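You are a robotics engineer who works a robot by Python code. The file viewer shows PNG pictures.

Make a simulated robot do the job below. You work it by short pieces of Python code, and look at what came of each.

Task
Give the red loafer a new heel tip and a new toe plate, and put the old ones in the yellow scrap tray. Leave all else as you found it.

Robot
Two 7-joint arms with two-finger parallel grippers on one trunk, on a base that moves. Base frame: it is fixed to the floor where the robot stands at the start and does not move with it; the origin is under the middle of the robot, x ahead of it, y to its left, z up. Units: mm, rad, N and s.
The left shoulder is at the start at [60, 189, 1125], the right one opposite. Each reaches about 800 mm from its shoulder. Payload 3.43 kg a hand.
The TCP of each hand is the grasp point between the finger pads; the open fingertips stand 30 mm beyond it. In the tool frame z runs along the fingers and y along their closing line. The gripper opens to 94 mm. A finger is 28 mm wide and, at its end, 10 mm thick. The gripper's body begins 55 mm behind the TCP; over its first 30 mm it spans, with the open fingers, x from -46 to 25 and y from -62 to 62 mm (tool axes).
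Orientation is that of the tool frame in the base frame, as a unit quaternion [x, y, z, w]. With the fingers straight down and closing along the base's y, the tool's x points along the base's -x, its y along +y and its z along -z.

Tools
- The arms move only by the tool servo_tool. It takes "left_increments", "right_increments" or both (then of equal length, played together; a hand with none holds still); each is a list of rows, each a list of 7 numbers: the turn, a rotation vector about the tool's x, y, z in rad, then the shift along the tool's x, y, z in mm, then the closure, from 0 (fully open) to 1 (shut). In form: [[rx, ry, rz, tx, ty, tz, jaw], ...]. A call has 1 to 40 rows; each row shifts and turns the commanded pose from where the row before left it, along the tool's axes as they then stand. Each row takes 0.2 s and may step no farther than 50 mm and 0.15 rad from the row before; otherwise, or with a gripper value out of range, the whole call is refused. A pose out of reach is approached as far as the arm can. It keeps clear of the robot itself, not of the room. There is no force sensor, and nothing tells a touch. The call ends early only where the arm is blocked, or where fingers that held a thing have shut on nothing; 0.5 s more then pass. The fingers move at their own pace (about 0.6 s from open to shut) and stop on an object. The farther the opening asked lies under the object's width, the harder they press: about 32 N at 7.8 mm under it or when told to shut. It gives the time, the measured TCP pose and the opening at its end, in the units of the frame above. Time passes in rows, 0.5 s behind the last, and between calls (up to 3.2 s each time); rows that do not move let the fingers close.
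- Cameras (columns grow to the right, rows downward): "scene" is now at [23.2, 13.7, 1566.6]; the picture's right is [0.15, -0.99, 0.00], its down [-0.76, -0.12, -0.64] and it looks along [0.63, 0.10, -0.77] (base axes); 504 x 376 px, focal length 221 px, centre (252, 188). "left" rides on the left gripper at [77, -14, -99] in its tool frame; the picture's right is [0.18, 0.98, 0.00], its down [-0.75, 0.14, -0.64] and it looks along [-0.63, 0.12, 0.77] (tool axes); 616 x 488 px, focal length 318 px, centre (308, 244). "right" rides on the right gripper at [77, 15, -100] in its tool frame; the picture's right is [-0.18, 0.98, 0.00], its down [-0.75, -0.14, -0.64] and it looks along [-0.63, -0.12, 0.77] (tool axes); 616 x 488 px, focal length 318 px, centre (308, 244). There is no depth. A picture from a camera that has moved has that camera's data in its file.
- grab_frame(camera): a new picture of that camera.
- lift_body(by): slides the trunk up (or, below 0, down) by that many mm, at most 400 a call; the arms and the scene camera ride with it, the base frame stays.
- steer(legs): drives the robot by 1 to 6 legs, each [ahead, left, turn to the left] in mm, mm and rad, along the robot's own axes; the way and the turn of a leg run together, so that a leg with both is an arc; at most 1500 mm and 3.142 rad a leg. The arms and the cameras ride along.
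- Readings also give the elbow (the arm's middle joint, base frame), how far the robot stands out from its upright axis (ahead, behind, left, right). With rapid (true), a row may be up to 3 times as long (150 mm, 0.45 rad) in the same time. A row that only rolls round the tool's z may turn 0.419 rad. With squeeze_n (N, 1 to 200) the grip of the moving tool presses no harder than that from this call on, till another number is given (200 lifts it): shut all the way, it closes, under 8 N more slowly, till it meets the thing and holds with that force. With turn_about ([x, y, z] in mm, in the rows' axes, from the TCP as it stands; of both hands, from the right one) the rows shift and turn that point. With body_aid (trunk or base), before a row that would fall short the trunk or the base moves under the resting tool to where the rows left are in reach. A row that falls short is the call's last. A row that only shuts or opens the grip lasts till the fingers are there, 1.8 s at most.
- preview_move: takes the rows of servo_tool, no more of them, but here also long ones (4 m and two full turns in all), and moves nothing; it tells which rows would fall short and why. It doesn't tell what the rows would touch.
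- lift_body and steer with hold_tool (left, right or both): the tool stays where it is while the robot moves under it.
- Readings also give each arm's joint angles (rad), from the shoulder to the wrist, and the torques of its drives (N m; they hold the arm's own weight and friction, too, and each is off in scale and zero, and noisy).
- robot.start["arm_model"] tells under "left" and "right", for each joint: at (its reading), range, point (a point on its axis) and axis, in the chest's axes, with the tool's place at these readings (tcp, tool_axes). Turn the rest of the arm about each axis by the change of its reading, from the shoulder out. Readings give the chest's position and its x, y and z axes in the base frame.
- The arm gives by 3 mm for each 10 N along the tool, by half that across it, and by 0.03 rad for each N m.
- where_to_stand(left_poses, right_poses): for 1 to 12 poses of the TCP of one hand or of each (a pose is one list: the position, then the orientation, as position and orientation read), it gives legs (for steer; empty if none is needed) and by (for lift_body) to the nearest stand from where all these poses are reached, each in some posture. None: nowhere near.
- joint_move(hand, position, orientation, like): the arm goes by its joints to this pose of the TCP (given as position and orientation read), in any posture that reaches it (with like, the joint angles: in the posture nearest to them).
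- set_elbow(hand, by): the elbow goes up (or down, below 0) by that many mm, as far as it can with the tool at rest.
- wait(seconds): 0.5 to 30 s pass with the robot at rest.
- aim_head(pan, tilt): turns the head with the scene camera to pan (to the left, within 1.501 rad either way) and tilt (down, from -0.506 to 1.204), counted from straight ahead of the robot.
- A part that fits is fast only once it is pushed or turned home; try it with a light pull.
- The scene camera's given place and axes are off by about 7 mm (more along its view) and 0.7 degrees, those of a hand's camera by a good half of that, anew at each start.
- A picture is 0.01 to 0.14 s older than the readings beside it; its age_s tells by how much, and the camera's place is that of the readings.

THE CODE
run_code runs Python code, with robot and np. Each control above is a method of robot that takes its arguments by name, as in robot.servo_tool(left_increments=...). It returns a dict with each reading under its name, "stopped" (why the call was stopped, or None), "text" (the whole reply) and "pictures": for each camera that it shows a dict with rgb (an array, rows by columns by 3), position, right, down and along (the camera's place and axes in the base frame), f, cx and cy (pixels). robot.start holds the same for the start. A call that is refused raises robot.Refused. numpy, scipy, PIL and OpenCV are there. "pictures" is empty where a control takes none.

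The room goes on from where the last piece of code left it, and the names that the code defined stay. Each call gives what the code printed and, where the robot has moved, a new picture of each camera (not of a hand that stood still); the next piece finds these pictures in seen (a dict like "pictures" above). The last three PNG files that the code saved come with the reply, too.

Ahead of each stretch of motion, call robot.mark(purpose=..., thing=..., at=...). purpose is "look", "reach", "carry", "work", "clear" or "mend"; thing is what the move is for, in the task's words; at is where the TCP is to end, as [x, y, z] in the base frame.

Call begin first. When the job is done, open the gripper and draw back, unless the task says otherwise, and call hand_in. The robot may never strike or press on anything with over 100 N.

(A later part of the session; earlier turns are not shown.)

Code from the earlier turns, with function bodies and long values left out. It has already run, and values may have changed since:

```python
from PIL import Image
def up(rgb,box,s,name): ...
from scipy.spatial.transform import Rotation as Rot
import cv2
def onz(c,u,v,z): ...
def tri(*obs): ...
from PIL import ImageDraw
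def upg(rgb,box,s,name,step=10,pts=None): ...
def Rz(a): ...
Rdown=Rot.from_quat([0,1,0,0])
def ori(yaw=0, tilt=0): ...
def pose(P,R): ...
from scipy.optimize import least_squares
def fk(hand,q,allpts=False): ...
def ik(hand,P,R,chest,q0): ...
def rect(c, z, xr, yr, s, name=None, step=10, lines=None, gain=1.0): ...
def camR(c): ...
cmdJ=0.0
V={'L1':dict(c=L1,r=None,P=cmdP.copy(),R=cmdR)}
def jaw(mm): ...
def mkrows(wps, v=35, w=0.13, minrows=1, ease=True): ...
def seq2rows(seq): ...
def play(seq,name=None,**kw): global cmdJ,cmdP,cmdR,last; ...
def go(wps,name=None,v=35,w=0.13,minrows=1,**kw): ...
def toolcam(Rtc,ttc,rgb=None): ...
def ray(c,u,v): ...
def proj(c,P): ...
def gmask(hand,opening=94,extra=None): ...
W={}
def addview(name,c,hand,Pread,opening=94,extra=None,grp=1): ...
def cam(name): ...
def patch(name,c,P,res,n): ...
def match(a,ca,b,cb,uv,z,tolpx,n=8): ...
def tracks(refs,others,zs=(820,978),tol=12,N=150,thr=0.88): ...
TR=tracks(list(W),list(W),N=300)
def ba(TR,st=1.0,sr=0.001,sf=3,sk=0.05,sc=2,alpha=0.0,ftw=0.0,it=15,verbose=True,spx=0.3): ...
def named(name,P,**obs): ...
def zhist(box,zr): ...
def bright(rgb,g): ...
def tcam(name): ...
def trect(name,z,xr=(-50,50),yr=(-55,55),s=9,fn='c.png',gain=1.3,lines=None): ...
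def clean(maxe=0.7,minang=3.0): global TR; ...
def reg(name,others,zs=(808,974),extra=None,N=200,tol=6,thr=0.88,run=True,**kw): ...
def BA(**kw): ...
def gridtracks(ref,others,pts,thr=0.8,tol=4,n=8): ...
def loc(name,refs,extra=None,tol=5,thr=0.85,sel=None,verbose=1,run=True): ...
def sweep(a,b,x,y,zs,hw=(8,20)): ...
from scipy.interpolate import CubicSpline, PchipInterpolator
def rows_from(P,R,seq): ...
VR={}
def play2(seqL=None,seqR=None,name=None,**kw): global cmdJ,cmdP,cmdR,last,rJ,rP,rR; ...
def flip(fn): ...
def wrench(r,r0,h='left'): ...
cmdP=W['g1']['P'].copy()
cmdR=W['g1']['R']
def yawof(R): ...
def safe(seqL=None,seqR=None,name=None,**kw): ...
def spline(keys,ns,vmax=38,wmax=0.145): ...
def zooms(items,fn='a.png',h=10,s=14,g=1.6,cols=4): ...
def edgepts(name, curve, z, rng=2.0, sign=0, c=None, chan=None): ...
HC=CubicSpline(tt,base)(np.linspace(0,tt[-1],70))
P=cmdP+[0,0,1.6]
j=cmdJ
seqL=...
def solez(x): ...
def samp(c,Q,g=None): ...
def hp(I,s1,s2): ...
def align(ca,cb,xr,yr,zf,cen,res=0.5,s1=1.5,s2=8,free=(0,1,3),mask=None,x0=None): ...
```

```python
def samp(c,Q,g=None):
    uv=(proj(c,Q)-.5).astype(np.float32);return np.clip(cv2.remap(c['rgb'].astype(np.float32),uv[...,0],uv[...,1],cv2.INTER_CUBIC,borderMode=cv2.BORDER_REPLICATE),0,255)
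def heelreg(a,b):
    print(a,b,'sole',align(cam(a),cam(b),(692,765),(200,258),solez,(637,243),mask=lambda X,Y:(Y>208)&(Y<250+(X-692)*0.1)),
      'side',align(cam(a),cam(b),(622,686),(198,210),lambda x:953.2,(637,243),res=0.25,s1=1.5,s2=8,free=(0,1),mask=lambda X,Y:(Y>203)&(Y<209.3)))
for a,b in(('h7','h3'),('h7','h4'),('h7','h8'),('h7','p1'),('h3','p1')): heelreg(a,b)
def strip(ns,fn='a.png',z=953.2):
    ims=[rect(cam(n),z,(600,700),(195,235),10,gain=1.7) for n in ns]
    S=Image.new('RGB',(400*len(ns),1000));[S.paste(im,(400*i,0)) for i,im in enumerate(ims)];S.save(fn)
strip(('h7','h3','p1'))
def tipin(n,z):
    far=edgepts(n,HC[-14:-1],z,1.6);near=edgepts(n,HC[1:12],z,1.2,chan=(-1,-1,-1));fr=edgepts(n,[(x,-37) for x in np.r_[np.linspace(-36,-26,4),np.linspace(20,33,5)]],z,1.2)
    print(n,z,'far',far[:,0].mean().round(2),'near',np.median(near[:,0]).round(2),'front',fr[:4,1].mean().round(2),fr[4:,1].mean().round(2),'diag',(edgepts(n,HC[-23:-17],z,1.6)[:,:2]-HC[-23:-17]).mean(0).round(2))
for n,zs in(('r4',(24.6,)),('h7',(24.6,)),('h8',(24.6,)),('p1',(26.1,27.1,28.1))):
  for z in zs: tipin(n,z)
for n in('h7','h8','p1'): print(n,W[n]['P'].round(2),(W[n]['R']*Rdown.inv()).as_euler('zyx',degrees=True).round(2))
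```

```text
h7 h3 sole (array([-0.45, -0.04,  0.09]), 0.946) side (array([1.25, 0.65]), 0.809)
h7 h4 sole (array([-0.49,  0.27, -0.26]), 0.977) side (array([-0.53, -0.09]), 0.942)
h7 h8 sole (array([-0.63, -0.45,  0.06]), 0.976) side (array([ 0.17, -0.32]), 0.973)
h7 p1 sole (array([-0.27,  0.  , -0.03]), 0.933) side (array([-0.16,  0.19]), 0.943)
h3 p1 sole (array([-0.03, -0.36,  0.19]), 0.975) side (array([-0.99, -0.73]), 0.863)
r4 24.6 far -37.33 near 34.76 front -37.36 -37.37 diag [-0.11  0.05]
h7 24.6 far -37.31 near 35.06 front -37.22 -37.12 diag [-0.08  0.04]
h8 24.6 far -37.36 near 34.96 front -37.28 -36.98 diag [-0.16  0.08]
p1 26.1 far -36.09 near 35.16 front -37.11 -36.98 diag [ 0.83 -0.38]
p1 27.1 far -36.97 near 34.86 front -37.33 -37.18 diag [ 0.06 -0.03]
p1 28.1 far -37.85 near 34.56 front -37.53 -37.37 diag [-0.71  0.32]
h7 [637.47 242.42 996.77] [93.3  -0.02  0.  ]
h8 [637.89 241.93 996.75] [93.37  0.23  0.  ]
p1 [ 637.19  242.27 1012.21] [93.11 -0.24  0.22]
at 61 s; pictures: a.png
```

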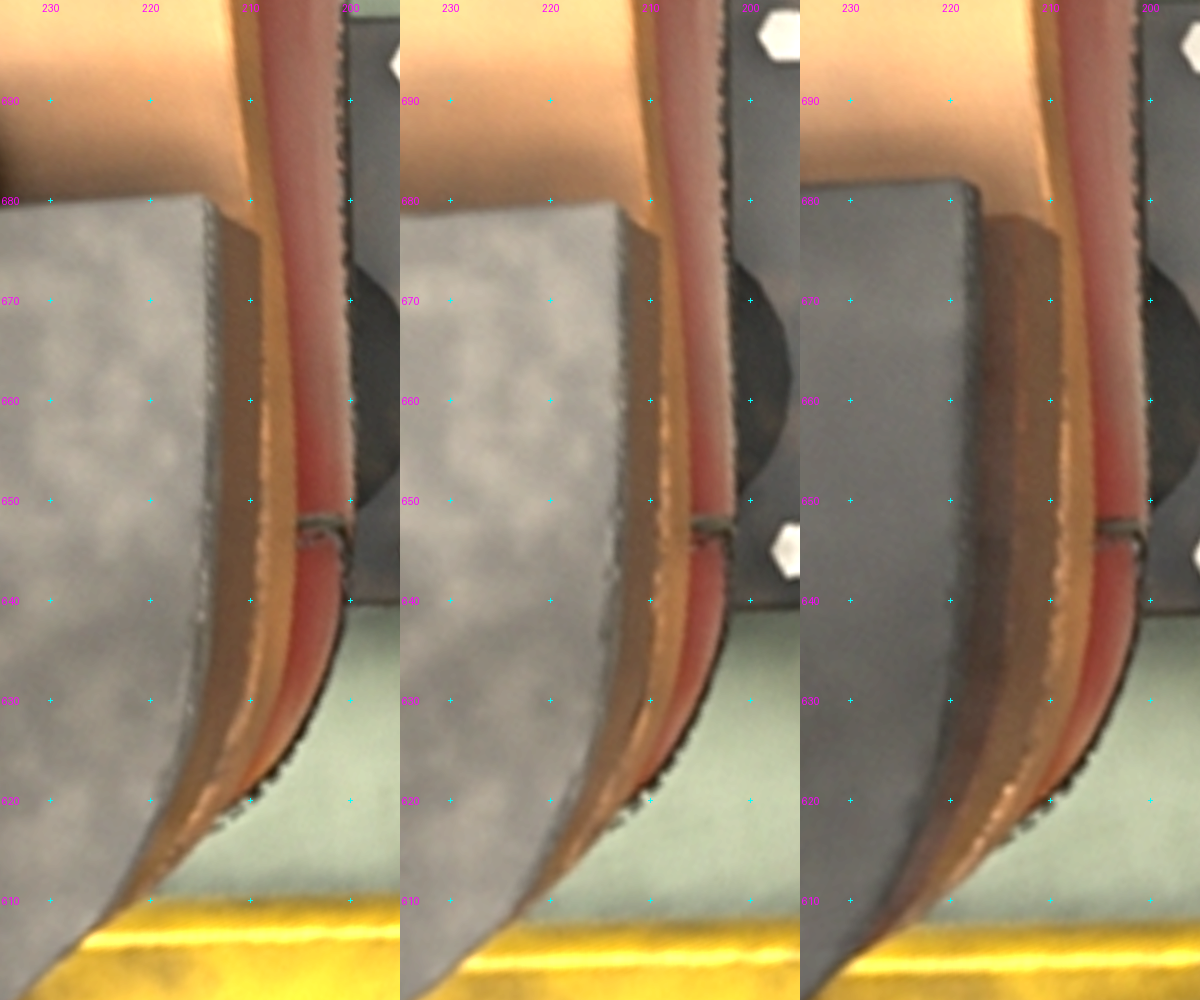

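```python
TIPM=[(210,80),(330,95),(390,190),(375,245),(300,258),(210,250)]
r=play2([(cmdP-[0,0,z],cmdR,cmdJ) for z in (4,7,8.2,8.2)],None,'p2');print(wrench(r,V['p1']['r']))
loc('p2',None,extra=TIPM);heelreg('h7','p2');heelreg('p1','p2');tipin('p2',27.4);strip(('h7','p1','p2'))
def partpos(n,z=30): return (W[n]['P']+W[n]['R'].apply([0,0,z])).round(2)
print(partpos('h7'),partpos('p2',32.8))
upg(bright(VR['p2']['c']['rgb'],1.5),(390,30,530,130),8,'b.png')
```

```text
rows 4 max step 4.0 0.0
p2 t 62.2 stop None
   left cmd [ 638.5  243.  1002.8] meas [634.9, 241.0, 1003.4] rot err [ 0.0044 -0.0041 -0.001 ] open 73.7 
      q [0.082, 0.387, 0.93, 1.726, -0.04, 0.094, 1.583] tq [-0.22, -12.04, -10.2, -0.99, -0.06, -0.13, 0.06]
   right cmd [ 705.  -65. 1075.] meas [704.0, -66.2, 1072.6] rot err [ 0.0051 -0.0037  0.001 ] open 0.0 
      q [0.25, 0.408, 1.161, 1.382, -1.614, -1.052, 0.215] tq [0.29, -11.32, -7.64, -1.89, 0.16, -1.04, 0.0]
[-1.  -1.3  2.2]
matched 16
kept 318 of 318
p2 P [ 637.46  241.72 1003.65] -Pc [1.2 0.  0.9] -Pr [-0.6  1.4  0.2] -cmd [-1.  -1.3  0.9] ypr [93.13 -0.19  0.25]
h7 p2 sole (array([ 0.05,  0.32, -0.27]), 0.94) side (array([-0.45,  0.06]), 0.959)
p1 p2 sole (array([ 0.05, -0.12,  0.11]), 0.987) side (array([-0.09, -0.19]), 0.937)
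p2 27.4 far -37.2 near 34.71 front -37.21 -36.6 diag [-0.21  0.1 ]
[637.48 242.35 966.73] [637.57 241.87 970.85]
at 62 s; pictures: scene, left, a.png, b.png
```

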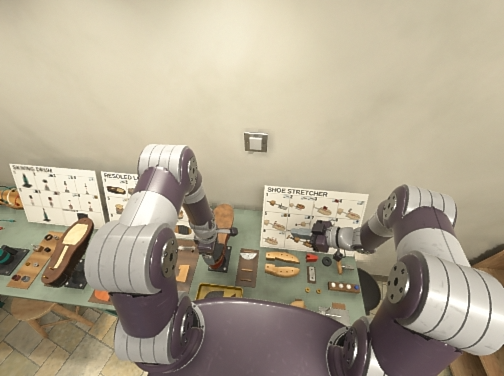

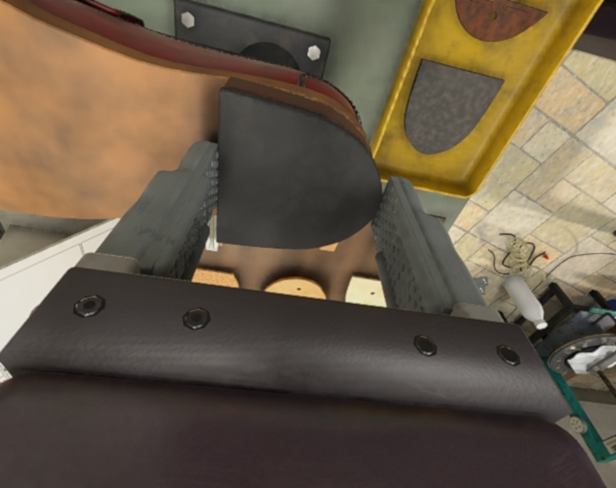

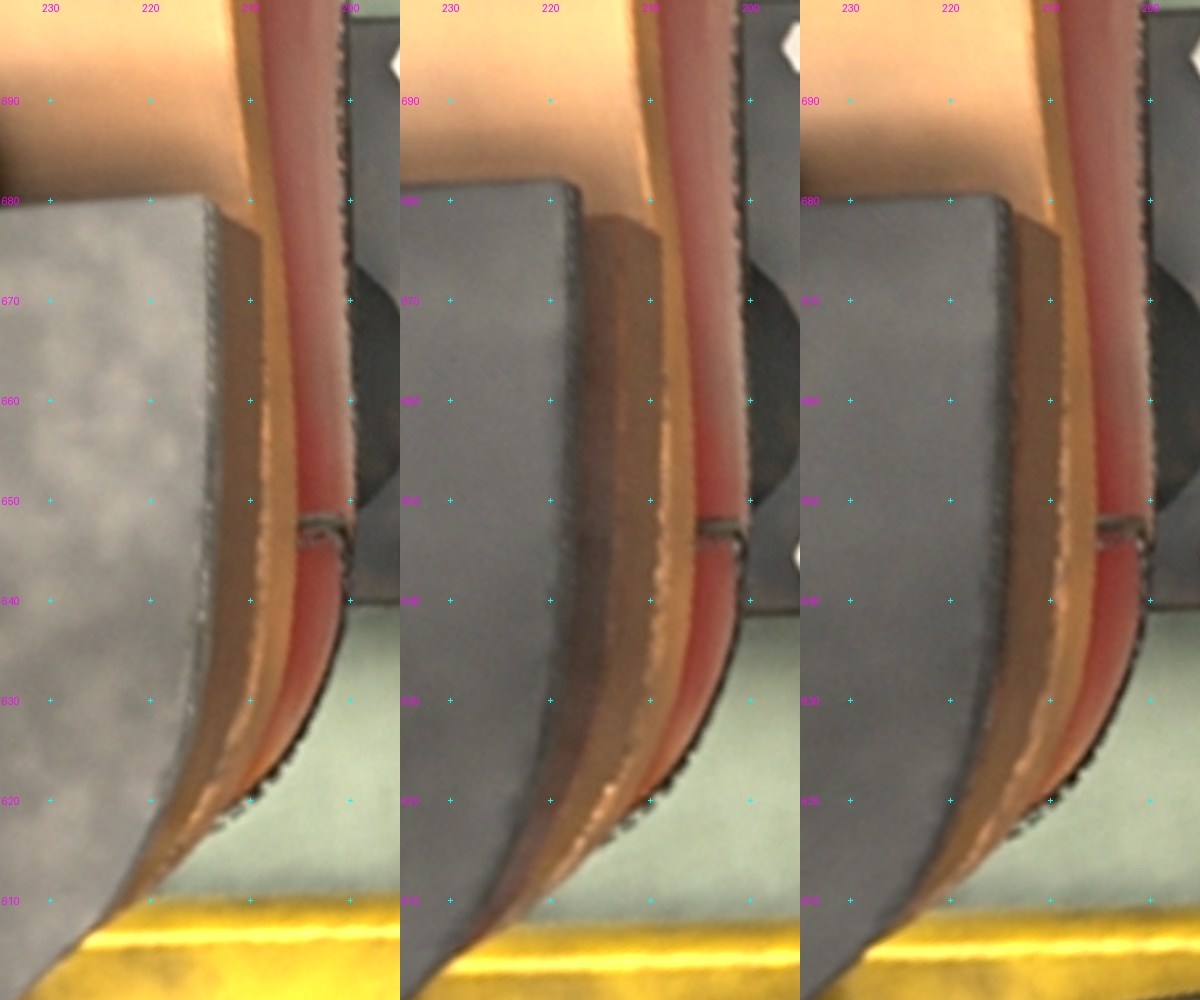

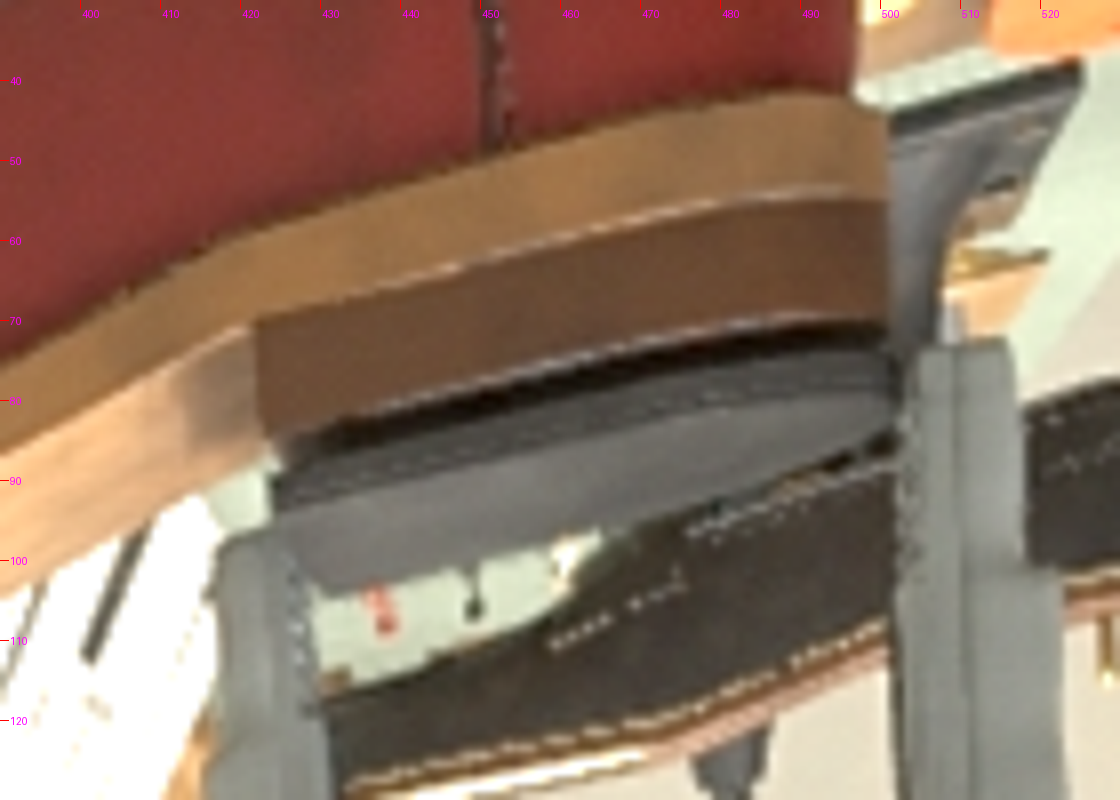

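```python
r=play2([(cmdP+[-0.2,0.8,-z],cmdR,cmdJ) for z in (0.6,2,3.6,5.2,5.2)],None,'p3');print(wrench(r,V['p2']['r']))
loc('p3',None,extra=TIPM);heelreg('h7','p3');tipin('p3',27.4);strip(('h7','p2','p3'))
print(partpos('h7'),partpos('p3',32.8))
upg(bright(VR['p3']['c']['rgb'],1.5),(390,30,530,130),8,'b.png')
```

```text
rows 5 max step 1.6 0.0
p3 t 63.3 stop None
   left cmd [638.3 243.8 997.6] meas [634.7, 243.0, 998.9] rot err [ 0.0071 -0.0012 -0.0039] open 73.7 
      q [0.086, 0.4, 0.934, 1.714, -0.051, 0.089, 1.588] tq [0.56, -11.76, -9.85, -1.25, 0.04, -0.27, -0.01]
   right cmd [ 705.  -65. 1075.] meas [704.0, -66.6, 1072.5] rot err [ 0.0051 -0.0037  0.001 ] open 0.0 
      q [0.248, 0.408, 1.161, 1.382, -1.614, -1.052, 0.215] tq [0.09, -11.25, -7.42, -1.59, 0.16, -1.08, -0.01]
[ 0.5  2.5 -2.3]
matched 13
kept 318 of 318
p3 P [637.02 241.96 999.06] -Pc [ 0.9 -0.3 -0. ] -Pr [-0.9 -0.3  0.1] -cmd [-1.3 -1.8  1.5] ypr [93.   -0.18  0.4 ]
h7 p3 sole (array([-0.94,  0.32, -0.4 ]), 0.968) side (array([-0.68,  0.06]), 0.974)
p3 27.4 far -37.2 near 34.76 front -37.25 -36.76 diag [-0.33  0.16]
[637.49 242.38 966.73] [637.12 242.19 966.26]
at 63 s; pictures: scene, left, a.png, b.png
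```

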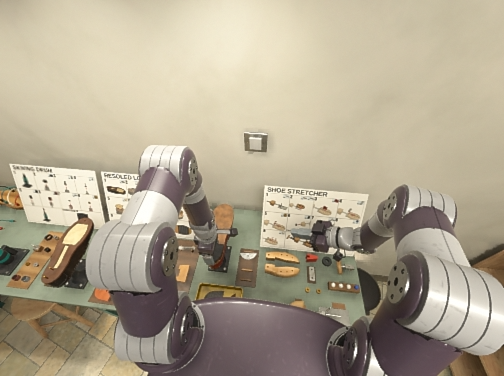

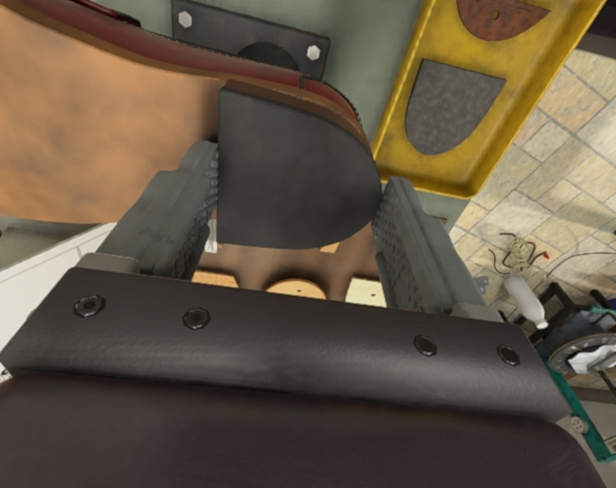

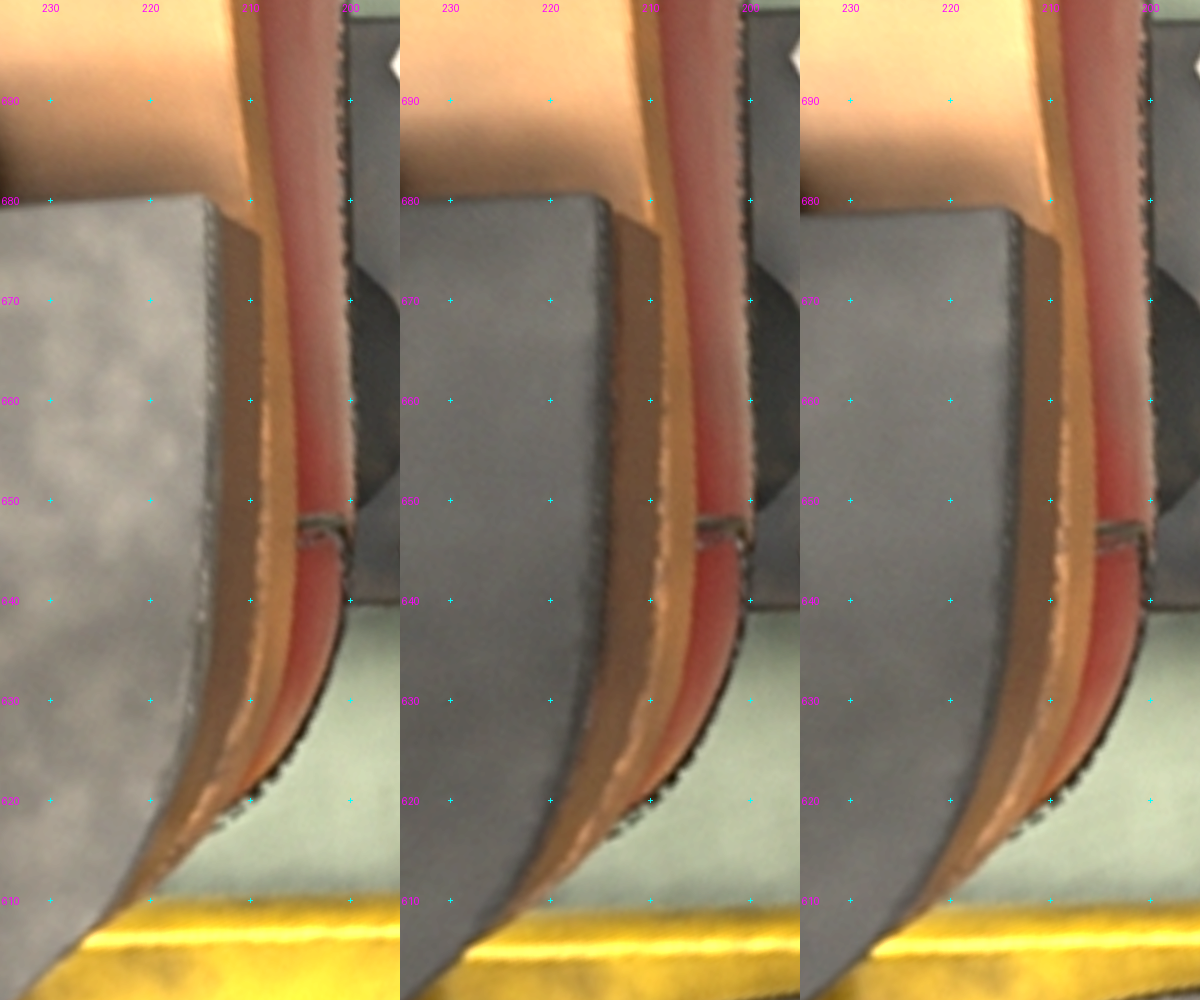

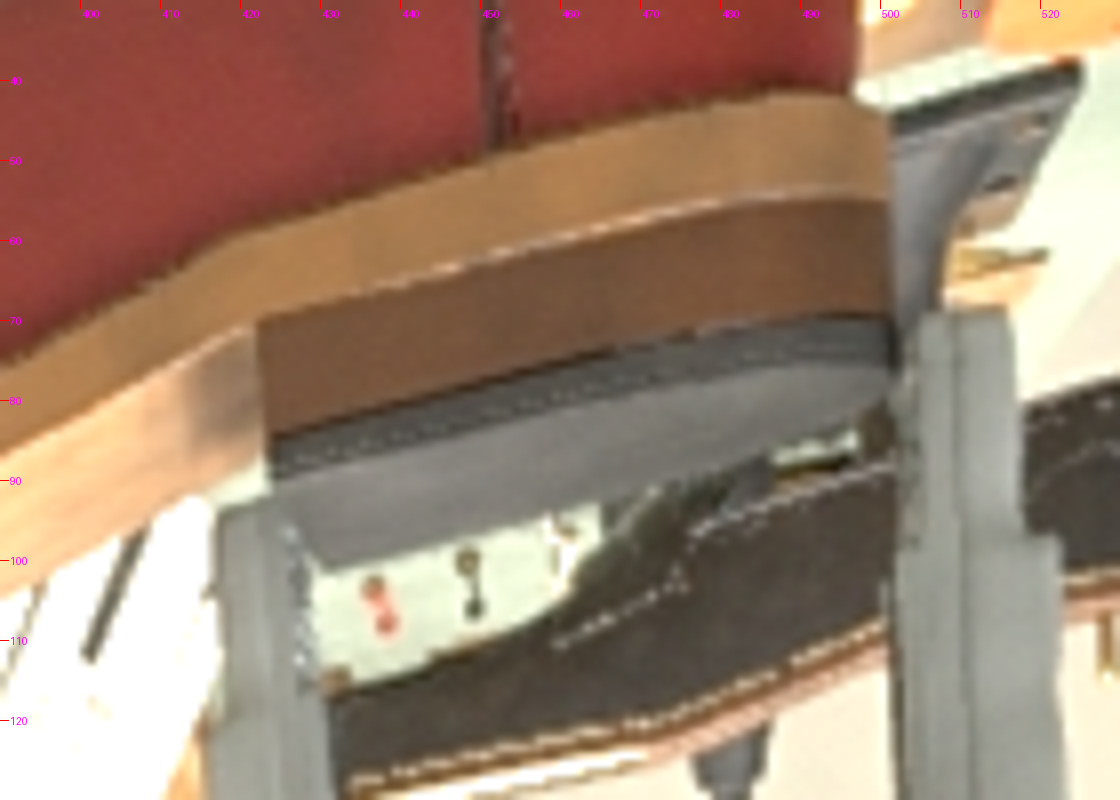

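```python
robot.mark(purpose="work",thing="new heel tip, press home",at=[637.3,242.3,998.5])
Pseat=cmdP.copy()
r=play2([(cmdP+[0,0,-z],cmdR,cmdJ) for z in (2.5,5,7,8,8)],None,'p4');print(wrench(r,V['p2']['r']))
tipin('p4',27.4)
upg(bright(VR['p4']['c']['rgb'],1.5),(390,30,530,130),8,'b.png')
```

```text
rows 5 max step 2.5 0.0
p4 t 64.4 stop None
   left cmd [638.3 243.8 989.6] meas [634.7, 243.0, 998.8] rot err [ 0.0072 -0.004  -0.0039] open 73.7 
      q [0.084, 0.407, 0.934, 1.707, -0.056, 0.093, 1.595] tq [-0.66, -5.79, -3.98, -0.67, 0.01, -0.82, 0.14]
   right cmd [ 705.  -65. 1075.] meas [703.3, -66.5, 1072.1] rot err [ 0.0067 -0.0059  0.0015] open 0.0 
      q [0.248, 0.414, 1.159, 1.379, -1.614, -1.052, 0.216] tq [0.24, -11.8, -7.87, -1.81, 0.18, -1.02, 0.01]
[  2.9  -1.5 -28.2]
p4 27.4 far -37.25 near 34.71 front -37.21 -36.57 diag [-0.39  0.19]
at 64 s; pictures: scene, b.png
```

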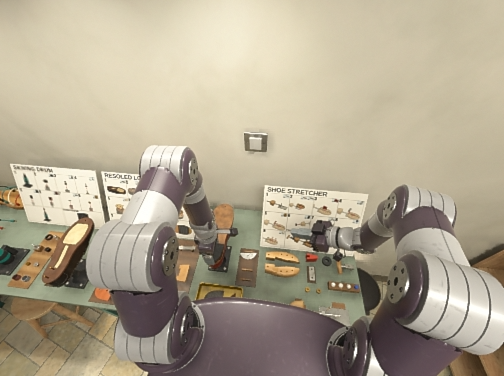

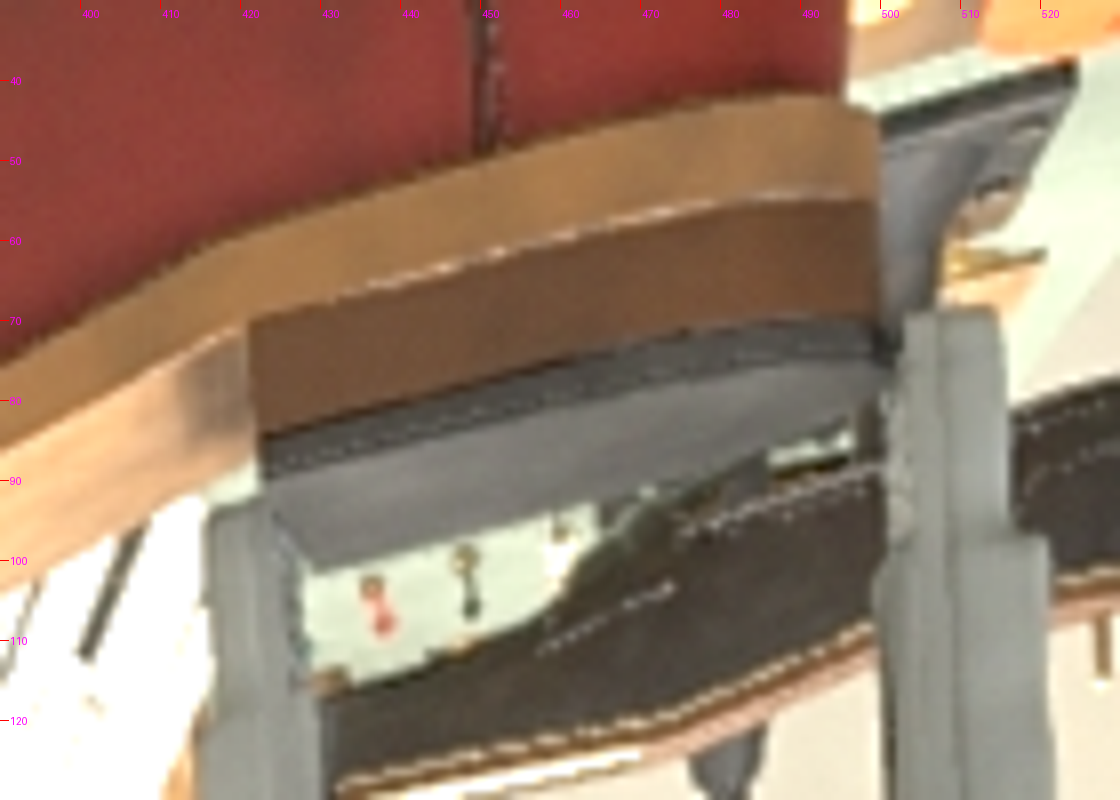

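```python
robot.mark(purpose="work",thing="new heel tip, light pull to check",at=[637.3,242.3,1001.5])
r=play2([(Pseat+[0,0,z],cmdR,cmdJ) for z in (-4,0,2.5,4.6,4.6)],None,'p5');print(wrench(r,V['p2']['r']))
tipin('p5',27.4)
def side(ns,box,fn,s=7,g=1.5,D=None):
    D=D or VR;ims=[Image.fromarray(bright(D[n]['c']['rgb'],g)).crop(box) for n in ns];w,h=ims[0].size
    S=Image.new('RGB',(w*s,h*s*len(ns)));[S.paste(im.resize((w*s,h*s),Image.BICUBIC),(0,h*s*i)) for i,im in enumerate(ims)];S.save(fn)
side(('p3','p5'),(390,30,530,110),'b.png')
side(('p3','p5'),(200,60,340,130),'a.png',D=V,s=8)
```

```text
rows 5 max step 4.0 0.0
p5 t 65.5 stop None
   left cmd [ 638.3  243.8 1002.2] meas [635.9, 242.1, 1000.6] rot err [ 0.0054  0.0086 -0.0039] open 73.7 
      q [0.084, 0.394, 0.927, 1.719, -0.045, 0.108, 1.585] tq [-0.11, -12.41, -11.39, -0.89, -0.03, 0.22, 0.17]
   right cmd [ 705.  -65. 1075.] meas [705.5, -66.1, 1071.4] rot err [ 0.0051 -0.0037  0.001 ] open 0.0 
      q [0.25, 0.407, 1.161, 1.384, -1.614, -1.052, 0.215] tq [0.72, -11.77, -7.15, -1.69, 0.15, -1.03, -0.02]
[-1.2  0.3  4.6]
p5 27.4 far -37.24 near 34.71 front -37.29 -36.61 diag [-0.28  0.13]
at 66 s; pictures: scene, b.png, a.png
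```

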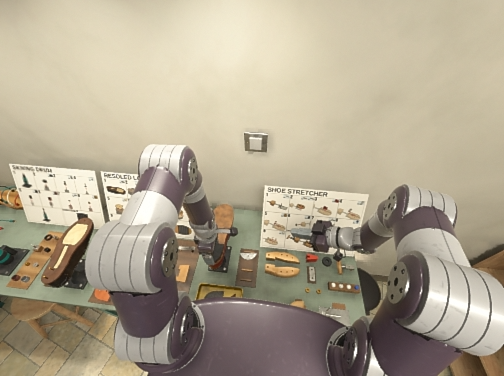

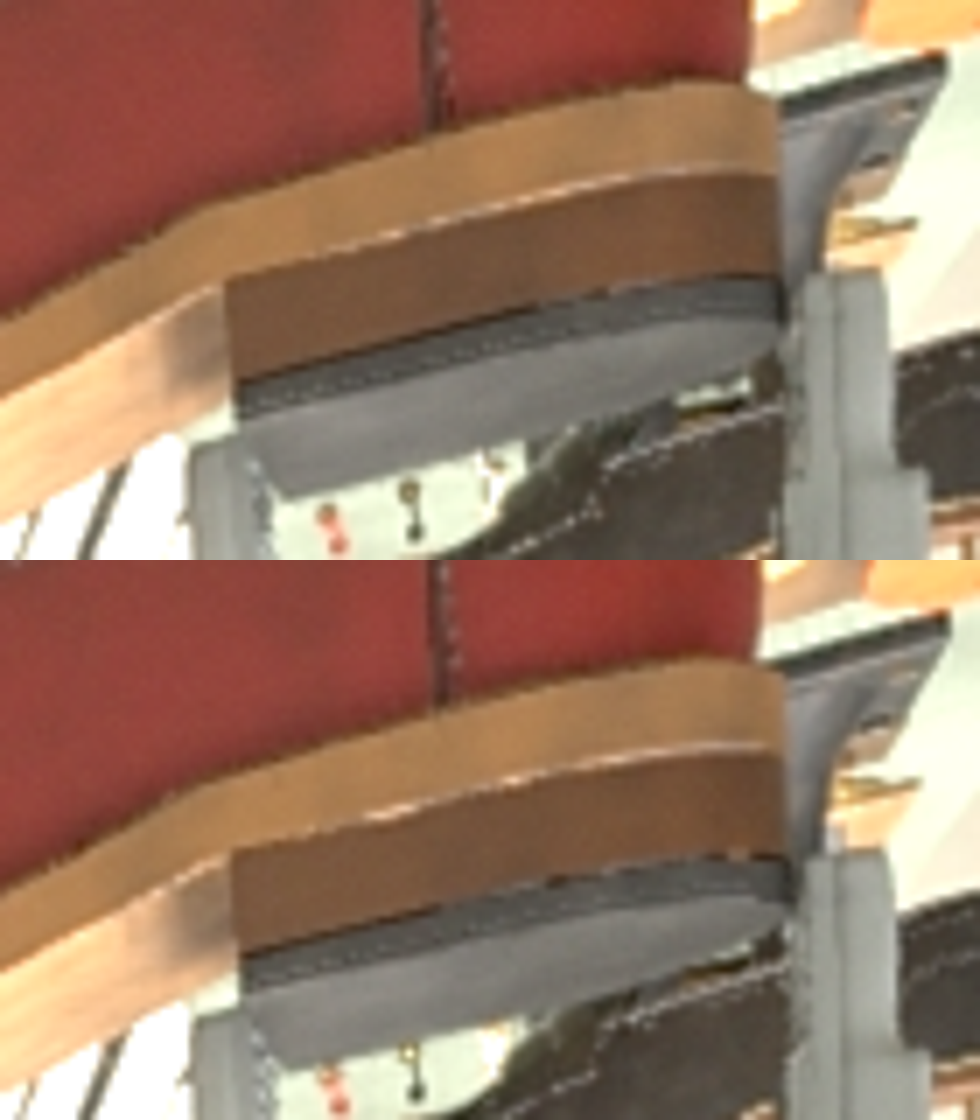

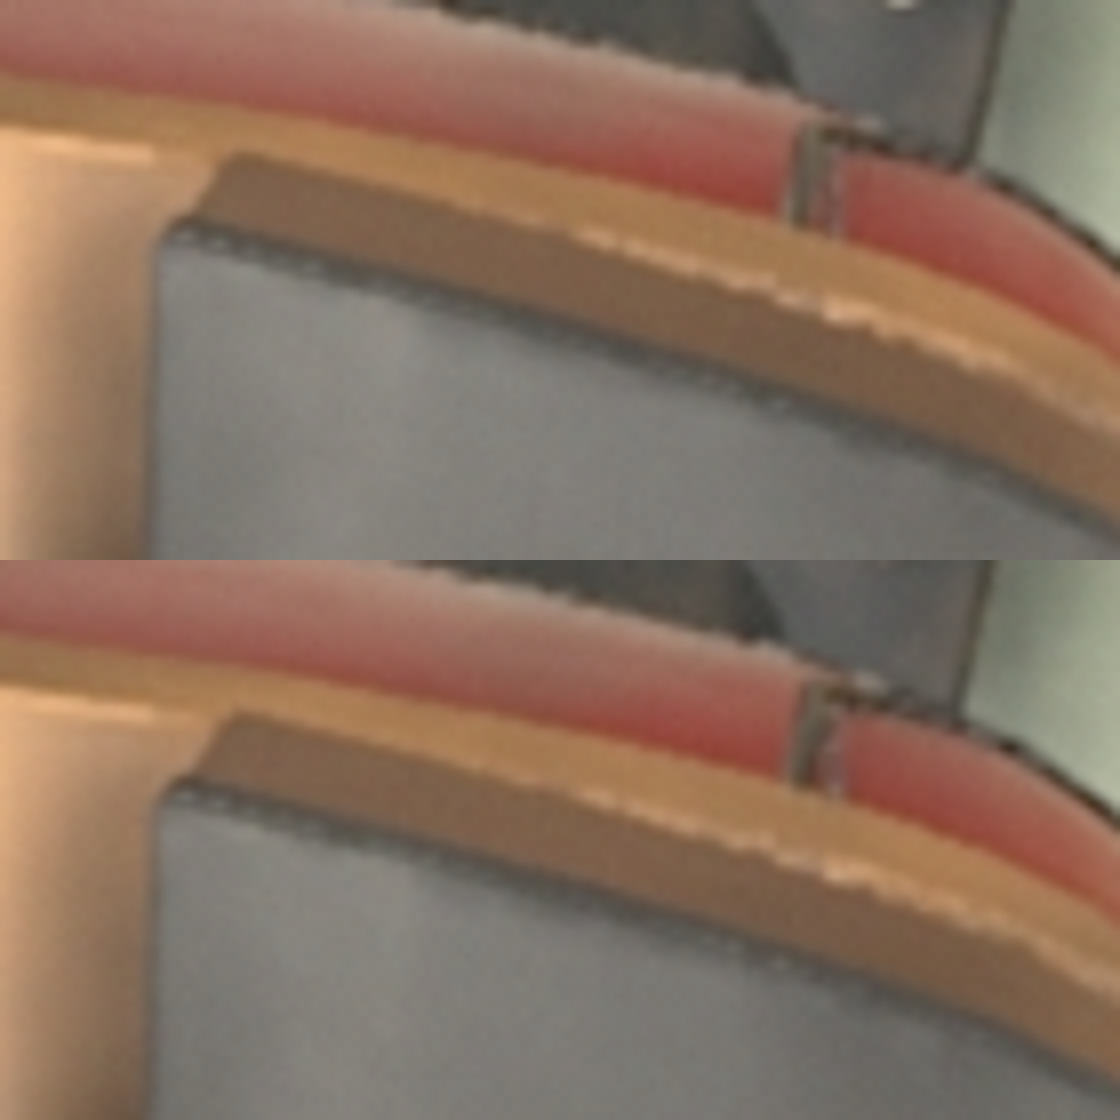

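```python
robot.mark(purpose="clear",thing="new heel tip on the red loafer",at=[637.3,242.3,999])
r=play2([(Pseat+[0,0,1.8],cmdR,cmdJ),(Pseat,cmdR,cmdJ),(Pseat,cmdR,cmdJ),(Pseat,cmdR,jaw(84))],None,'p6')
for n in('n3','n4'): loc(n,None,run=False,extra=TIPM)
zooms([('n3',7,15),('n3',439,113),('n3',373,259),('n3',71.5,211),('n3',58,69),('n3',124.5,167.3),('n4',12,13),('n4',436,109.5),('n4',370.5,255),('n4',73.5,208),('n4',61.5,66),('n4',126,163.7)])
pl=np.array([(38.5,-12),(34.3,-4.7),(29,2),(22,7.6),(12,11.9),(1,13.3),(-10,12.1),(-20,7.6),(-27,2),(-32.5,-5),(-36.3,-12)])
tt=np.r_[0,np.cumsum(np.linalg.norm(np.diff(pl,axis=0),axis=1))];PC=CubicSpline(tt,pl)(np.linspace(0,tt[-1],40))
trect('g4',28.5,xr=(-45,45),yr=(-35,35),s=12,fn='b.png',gain=2,lines=[PC])
```

```text
rows 4 max step 2.8 0.0
p6 t 66.6 stop None
   left cmd [638.3 243.8 997.6] meas [633.9, 243.0, 997.7] rot err [ 0.0057 -0.0027  0.0018] open 83.8 
      q [0.084, 0.4, 0.939, 1.71, -0.061, 0.089, 1.607] tq [-0.15, -11.74, -10.38, -0.86, 0.04, -0.19, 0.0]
   right cmd [ 705.  -65. 1075.] meas [705.0, -66.2, 1071.4] rot err [ 0.0051 -0.0037  0.001 ] open 0.0 
      q [0.248, 0.408, 1.161, 1.382, -1.614, -1.052, 0.215] tq [0.15, -12.23, -7.78, -1.33, 0.19, -1.0, -0.06]
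matched 0
matched 0
at 67 s; pictures: scene, left, a.png, b.png
```

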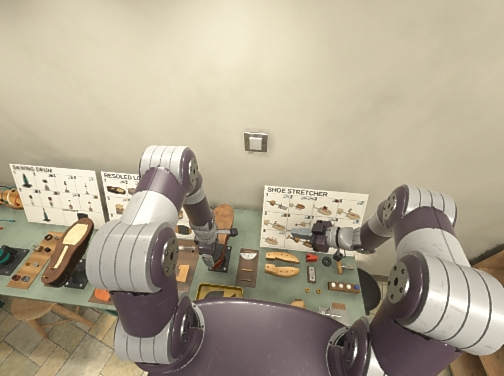

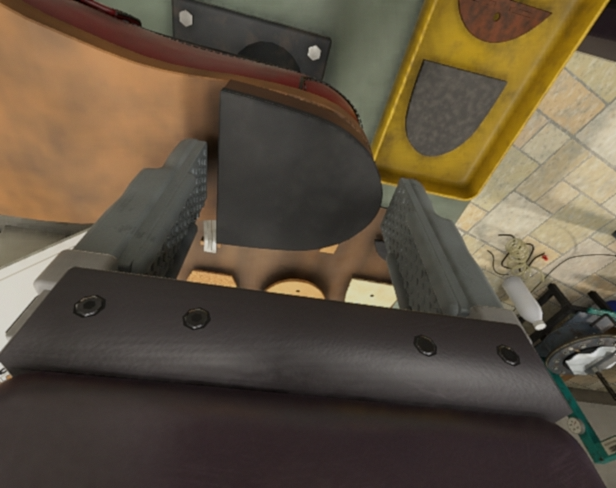

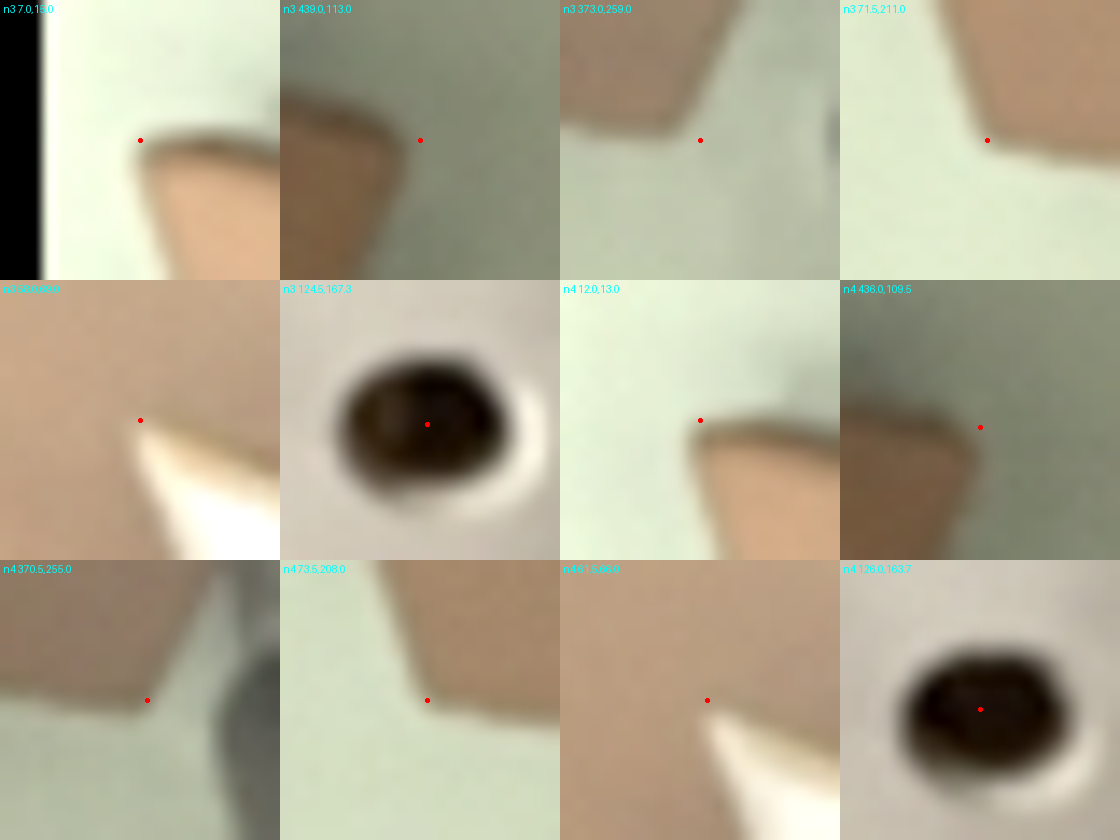

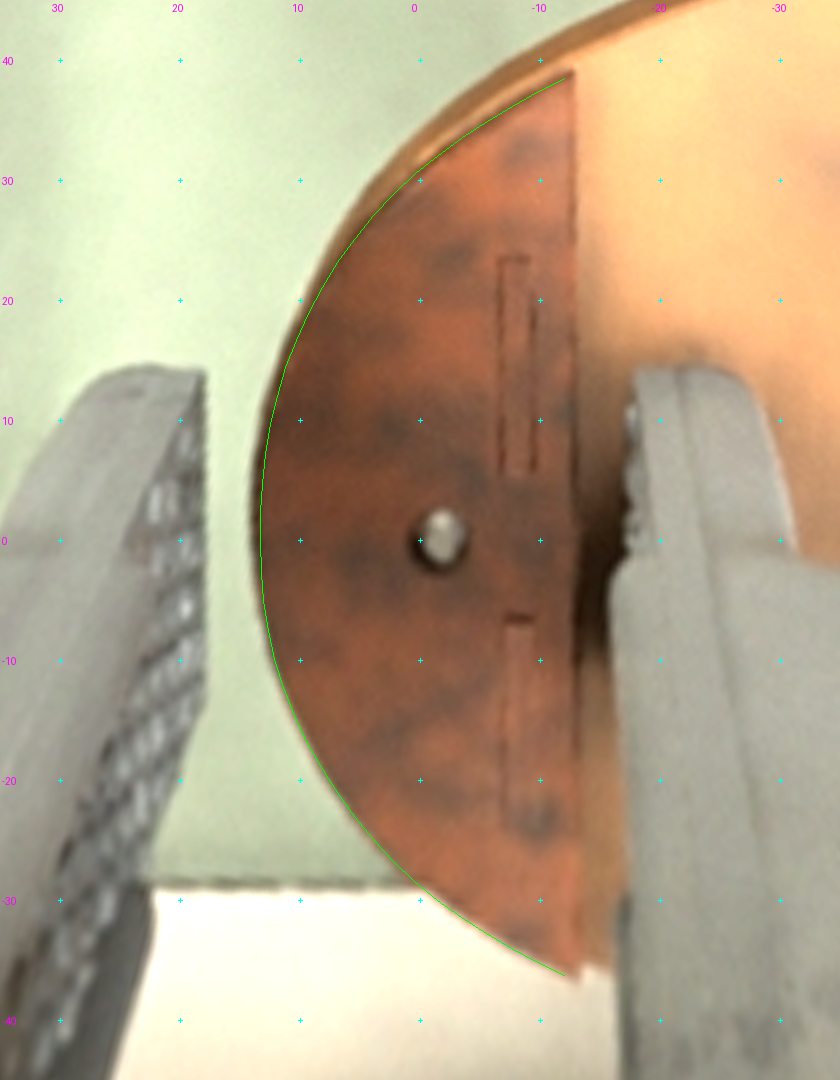

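```python
named('matFR',None,n3=(6.8,16.2),n4=(11.1,14.1));named('matNR',None,n3=(438,113.7),n4=(435.9,111.2));named('matNL',None,n3=(371.3,259),n4=(370,256.2));named('matFL',None,n3=(71.4,211.6),n4=(73.5,208.9))
named('pR',None,n3=(57.4,69.2),n4=(61.3,66.4));named('hole',None,n3=(124.6,167.7),n4=(126.8,164.6))
BA(verbose=2)
SC=0.9945
arc=(PC-[0,0.1])*SC*[1,1.01];line=(np.c_[np.linspace(-35,37,24),np.linspace(-13.25,-12.95,24)]-[0,0.1])*SC
HOLE=np.array([0.1,-1.7,0])
def nrm(C):
    T=np.gradient(C,axis=0);T/=np.linalg.norm(T,axis=1)[:,None];N=np.c_[T[:,1],-T[:,0]];N*=np.sign(((C-[0,-3])*N).sum(1))[:,None];return N
PM=np.c_[np.r_[arc,line],np.zeros(len(arc)+len(line))];PN=np.c_[np.r_[nrm(arc),nrm(line)],np.zeros(len(PM))]
from scipy.ndimage import gaussian_filter1d
def fitplate(cams,P,R,holes={},masks={},its=(4,3,2,2,1.5),fn='a.png',chan=(0.2,0.3,1),prior=None):
    for rng in its:
        obs=[]
        for k,c in cams.items():
            Q=P+R.apply(PM);uv=proj(c,Q);T=proj(c,Q+0.1*R.apply(np.cross(PN,[0,0,1])))-uv;T/=np.linalg.norm(T,axis=1)[:,None]
            n=np.c_[T[:,1],-T[:,0]];n*=np.sign(((proj(c,Q+0.1*R.apply(PN))-uv)*n).sum(1))[:,None]
            s=np.arange(-rng,rng+.01,.1);U=(uv[:,None]+s[None,:,None]*n[:,None]-.5).astype(np.float32)
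            g=((c['rgb']/255.)**1.6@np.array(chan)).astype(np.float32)
            pr=cv2.remap(g,U[...,0],U[...,1],cv2.INTER_CUBIC);d=-gaussian_filter1d(pr,4,axis=1,order=1,mode='nearest');i=d.argmax(1)
            ok=(i>2)&(i<len(s)-3)&(d.max(1)>0.25*np.median(d.max(1)))
            m=masks.get(k,W[k]['mask'] if k in W else None)
            if m is not None: ok&=m[np.clip(uv[:,1].astype(int),0,487),np.clip(uv[:,0].astype(int),0,615)]>0
            obs.append((c,ok,uv+s[i][:,None]*n,n))
        def f(x):
            R2=Rot.from_rotvec(x[3:])*R;P2=P+x[:3];Q=P2+R2.apply(PM)
            r=[(((proj(c,Q)-u)*n).sum(1))[ok] for c,ok,u,n in obs]
            r+=[2*(proj(cams[k],P2+R2.apply(HOLE))-np.array(h)) for k,h in holes.items()]
            if prior: r.append(prior(P2,R2))
            return np.concatenate(r)
        sol=least_squares(f,np.zeros(6),loss='cauchy',f_scale=0.5);P=P+sol.x[:3];R=Rot.from_rotvec(sol.x[3:])*R
    print('rms',np.median(np.abs(sol.fun)).round(2),'n',len(sol.fun),'sd',(0.3*np.sqrt(np.diag(np.linalg.pinv(sol.jac.T@sol.jac)))).round(3))
    ims=[]
    for k,c in cams.items():
        uv=proj(c,P+R.apply(np.r_[PM,[HOLE]]));m=(uv.min(0)+uv.max(0))/2;h=int(np.ptp(uv,axis=0).max()/2+8);a,b=int(m[0])-h,int(m[1])-h;SZ=480 if len(cams)>2 else 900;s=SZ/(2*h)
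        im=Image.fromarray(bright(c['rgb'],1.2)).crop((a,b,a+2*h,b+2*h)).resize((SZ,SZ),Image.BICUBIC);d=ImageDraw.Draw(im)
        for u,v in uv: d.ellipse([(u-a)*s-1,(v-b)*s-1,(u-a)*s+1,(v-b)*s+1],fill=(255,0,0))
        ims.append(im)
    nc=min(3,len(ims));S=Image.new('RGB',(SZ*nc,SZ*((len(ims)-1)//3+1)));[S.paste(im,(SZ*(i%3),SZ*(i//3))) for i,im in enumerate(ims)];S.save(fn)
    return P,R
R_=Rz(95.7)*Rot.from_euler('x',-27,degrees=True)*Rdown
print(R_.as_matrix().round(2))
P_=np.array([709.8,122.6,813.6])-R_.apply(HOLE)
ht=[t for t in TR if t.get('name')=='hole'][0]['obs']
ks=['n2','n3','n4','g1','g2','R1']
Pp,Rp=fitplate({k:cam(k) for k in ks},P_,R_,{k:ht[k] for k in ks})
print(Pp.round(2),Rp.as_matrix().round(3),(Rp*Rdown.inv()).as_euler('ZXY',degrees=True))
for nme,q in(('apex top',(1,13.2,0)),('apex bot',(1,13.2,3)),('edge top',(0,-13.1,0)),('edge bot',(0,-13.1,3)),('cR',(38.8,-13,0)),('cL',(-36.8,-13,0))): print(nme,(Pp+Rp.apply(q)).round(1))
```

```text
median err 0.144 n>1 0 of 1302 prior chi2 91.5
mountL [-4.2077  2.9778  1.808   0.0028 -0.0015 -0.0091 -0.2632 -0.0009 -0.1028  0.1404] 
  sd [0.3227 0.2674 0.5688 0.0009 0.0009 0.0019 0.3418 0.0007 0.2155 0.2506]
mountR [-3.3612 -3.5251  8.2461 -0.     -0.007  -0.0011  0.3047  0.0003 -0.0213 -0.0157] g [ 1.9393 -1.3805 -0.4077  0.0018 -0.0739  1.0868]
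n3 n 6 P [633.1 115.5 841.7] -Pc [ 0.9 -1.2 -0.4] -Pr [-1.2  0.5  0.3] -cmd [-0.8 -2.2 -0.3] dr [0.1 0.  0.2]
n4 n 6 P [633.  115.5 844.3] -Pc [ 1.7 -1.4 -1. ] -Pr [-0.1  0.8  0.2] -cmd [-0.9 -2.3  0.7] dr [-0.1 -0.1 -0. ]
heelFR [676.4 208.6 972.7] sdz 1.29 {'h1': 0.1, 'h2': 0.6, 'R1': 0.4, 'h3': 0.7}
heelFL [671.9 282.6 972.4] sdz 1.33 {'h1': 0.3, 'h2': 0.3, 'h3': 0.0}
stud [850.8 243.8 971.3] sdz 1.25 {'L1': 0.1, 'R1': 0.1}
boltNL [636.2 275.1 814.5] sdz 1.11 {'L0': 0.1, 'R0': 0.0, 'g1': 0.1, 'g2': 0.1}
boltNR [637.8 213.2 814.6] sdz 0.82 {'L0': 0.1, 'R1': 0.3, 'h2': 0.2, 'n1': 0.1, 'g1': 0.0}
boltFR [733.4 215.5 816.2] sdz 3.11 {'R1': 0.2, 'h2': 0.1}
hole [709.7 122.6 813.3] sdz 0.76 {'R1': 0.1, 'R0': 0.3, 'g1': 0.1, 'g2': 0.3, 'n2': 0.2, 'n3': 0.2, 'n4': 0.1}
matFR [748.   77.6 802. ] sdz 1.05 {'n2': 0.3, 'n1': 0.8, 'g2': 0.2, 'R1': 0.7, 'n3': 0.1, 'n4': 0.0}
matNR [584.1  73.3 801.9] sdz 0.79 {'n2': 0.2, 'n1': 0.3, 'L0': 0.9, 'R0': 0.8, 'n3': 0.7, 'n4': 0.0}
matNL [582.  158.3 802.1] sdz 0.74 {'n2': 0.2, 'n1': 0.5, 'g2': 0.2, 'n3': 0.2, 'n4': 0.1}
matFL [746.3 163.1 801.5] sdz 0.85 {'n2': 0.3, 'g1': 0.2, 'R1': 0.6, 'L0': 0.8, 'n3': 0.2, 'n4': 0.6}
nFR [671.1  81.7 816.1] sdz 0.96 {'n2': 0.1, 'n1': 0.1, 'R1': 0.4, 'R0': 0.0}
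nFL [668.8 155.3 816.9] sdz 0.78 {'n2': 0.2, 'n1': 0.3, 'g1': 0.1, 'g2': 0.9, 'R1': 0.8}
pR [723.4  85.2 820.2] sdz 0.87 {'n2': 0.0, 'n1': 0.1, 'g2': 0.2, 'R1': 0.5, 'n3': 0.1, 'n4': 0.2}
pL [715.9 160.9 817.1] sdz 1.24 {'g1': 0.4, 'R1': 0.4, 'L0': 0.2}
[[ 0.1  -0.89  0.45]
 [-1.   -0.09  0.05]
 [-0.   -0.45 -0.89]]
rms 0.2 n 283 sd [0.071 0.054 0.117 0.004 0.011 0.003]
[708.18 123.19 812.26] [[ 0.087 -0.878  0.472]
 [-0.995 -0.104 -0.011]
 [ 0.058 -0.468 -0.882]] [ 96.76186154 -27.90955584   3.7838916 ]
apex top [696.7 120.8 806.1]
apex bot [698.1 120.8 803.5]
edge top [719.7 124.5 818.4]
edge bot [721.1 124.5 815.8]
cR [723.   86.  820.6]
cL [716.4 161.1 816.2]
at 67 s; pictures: a.png
```

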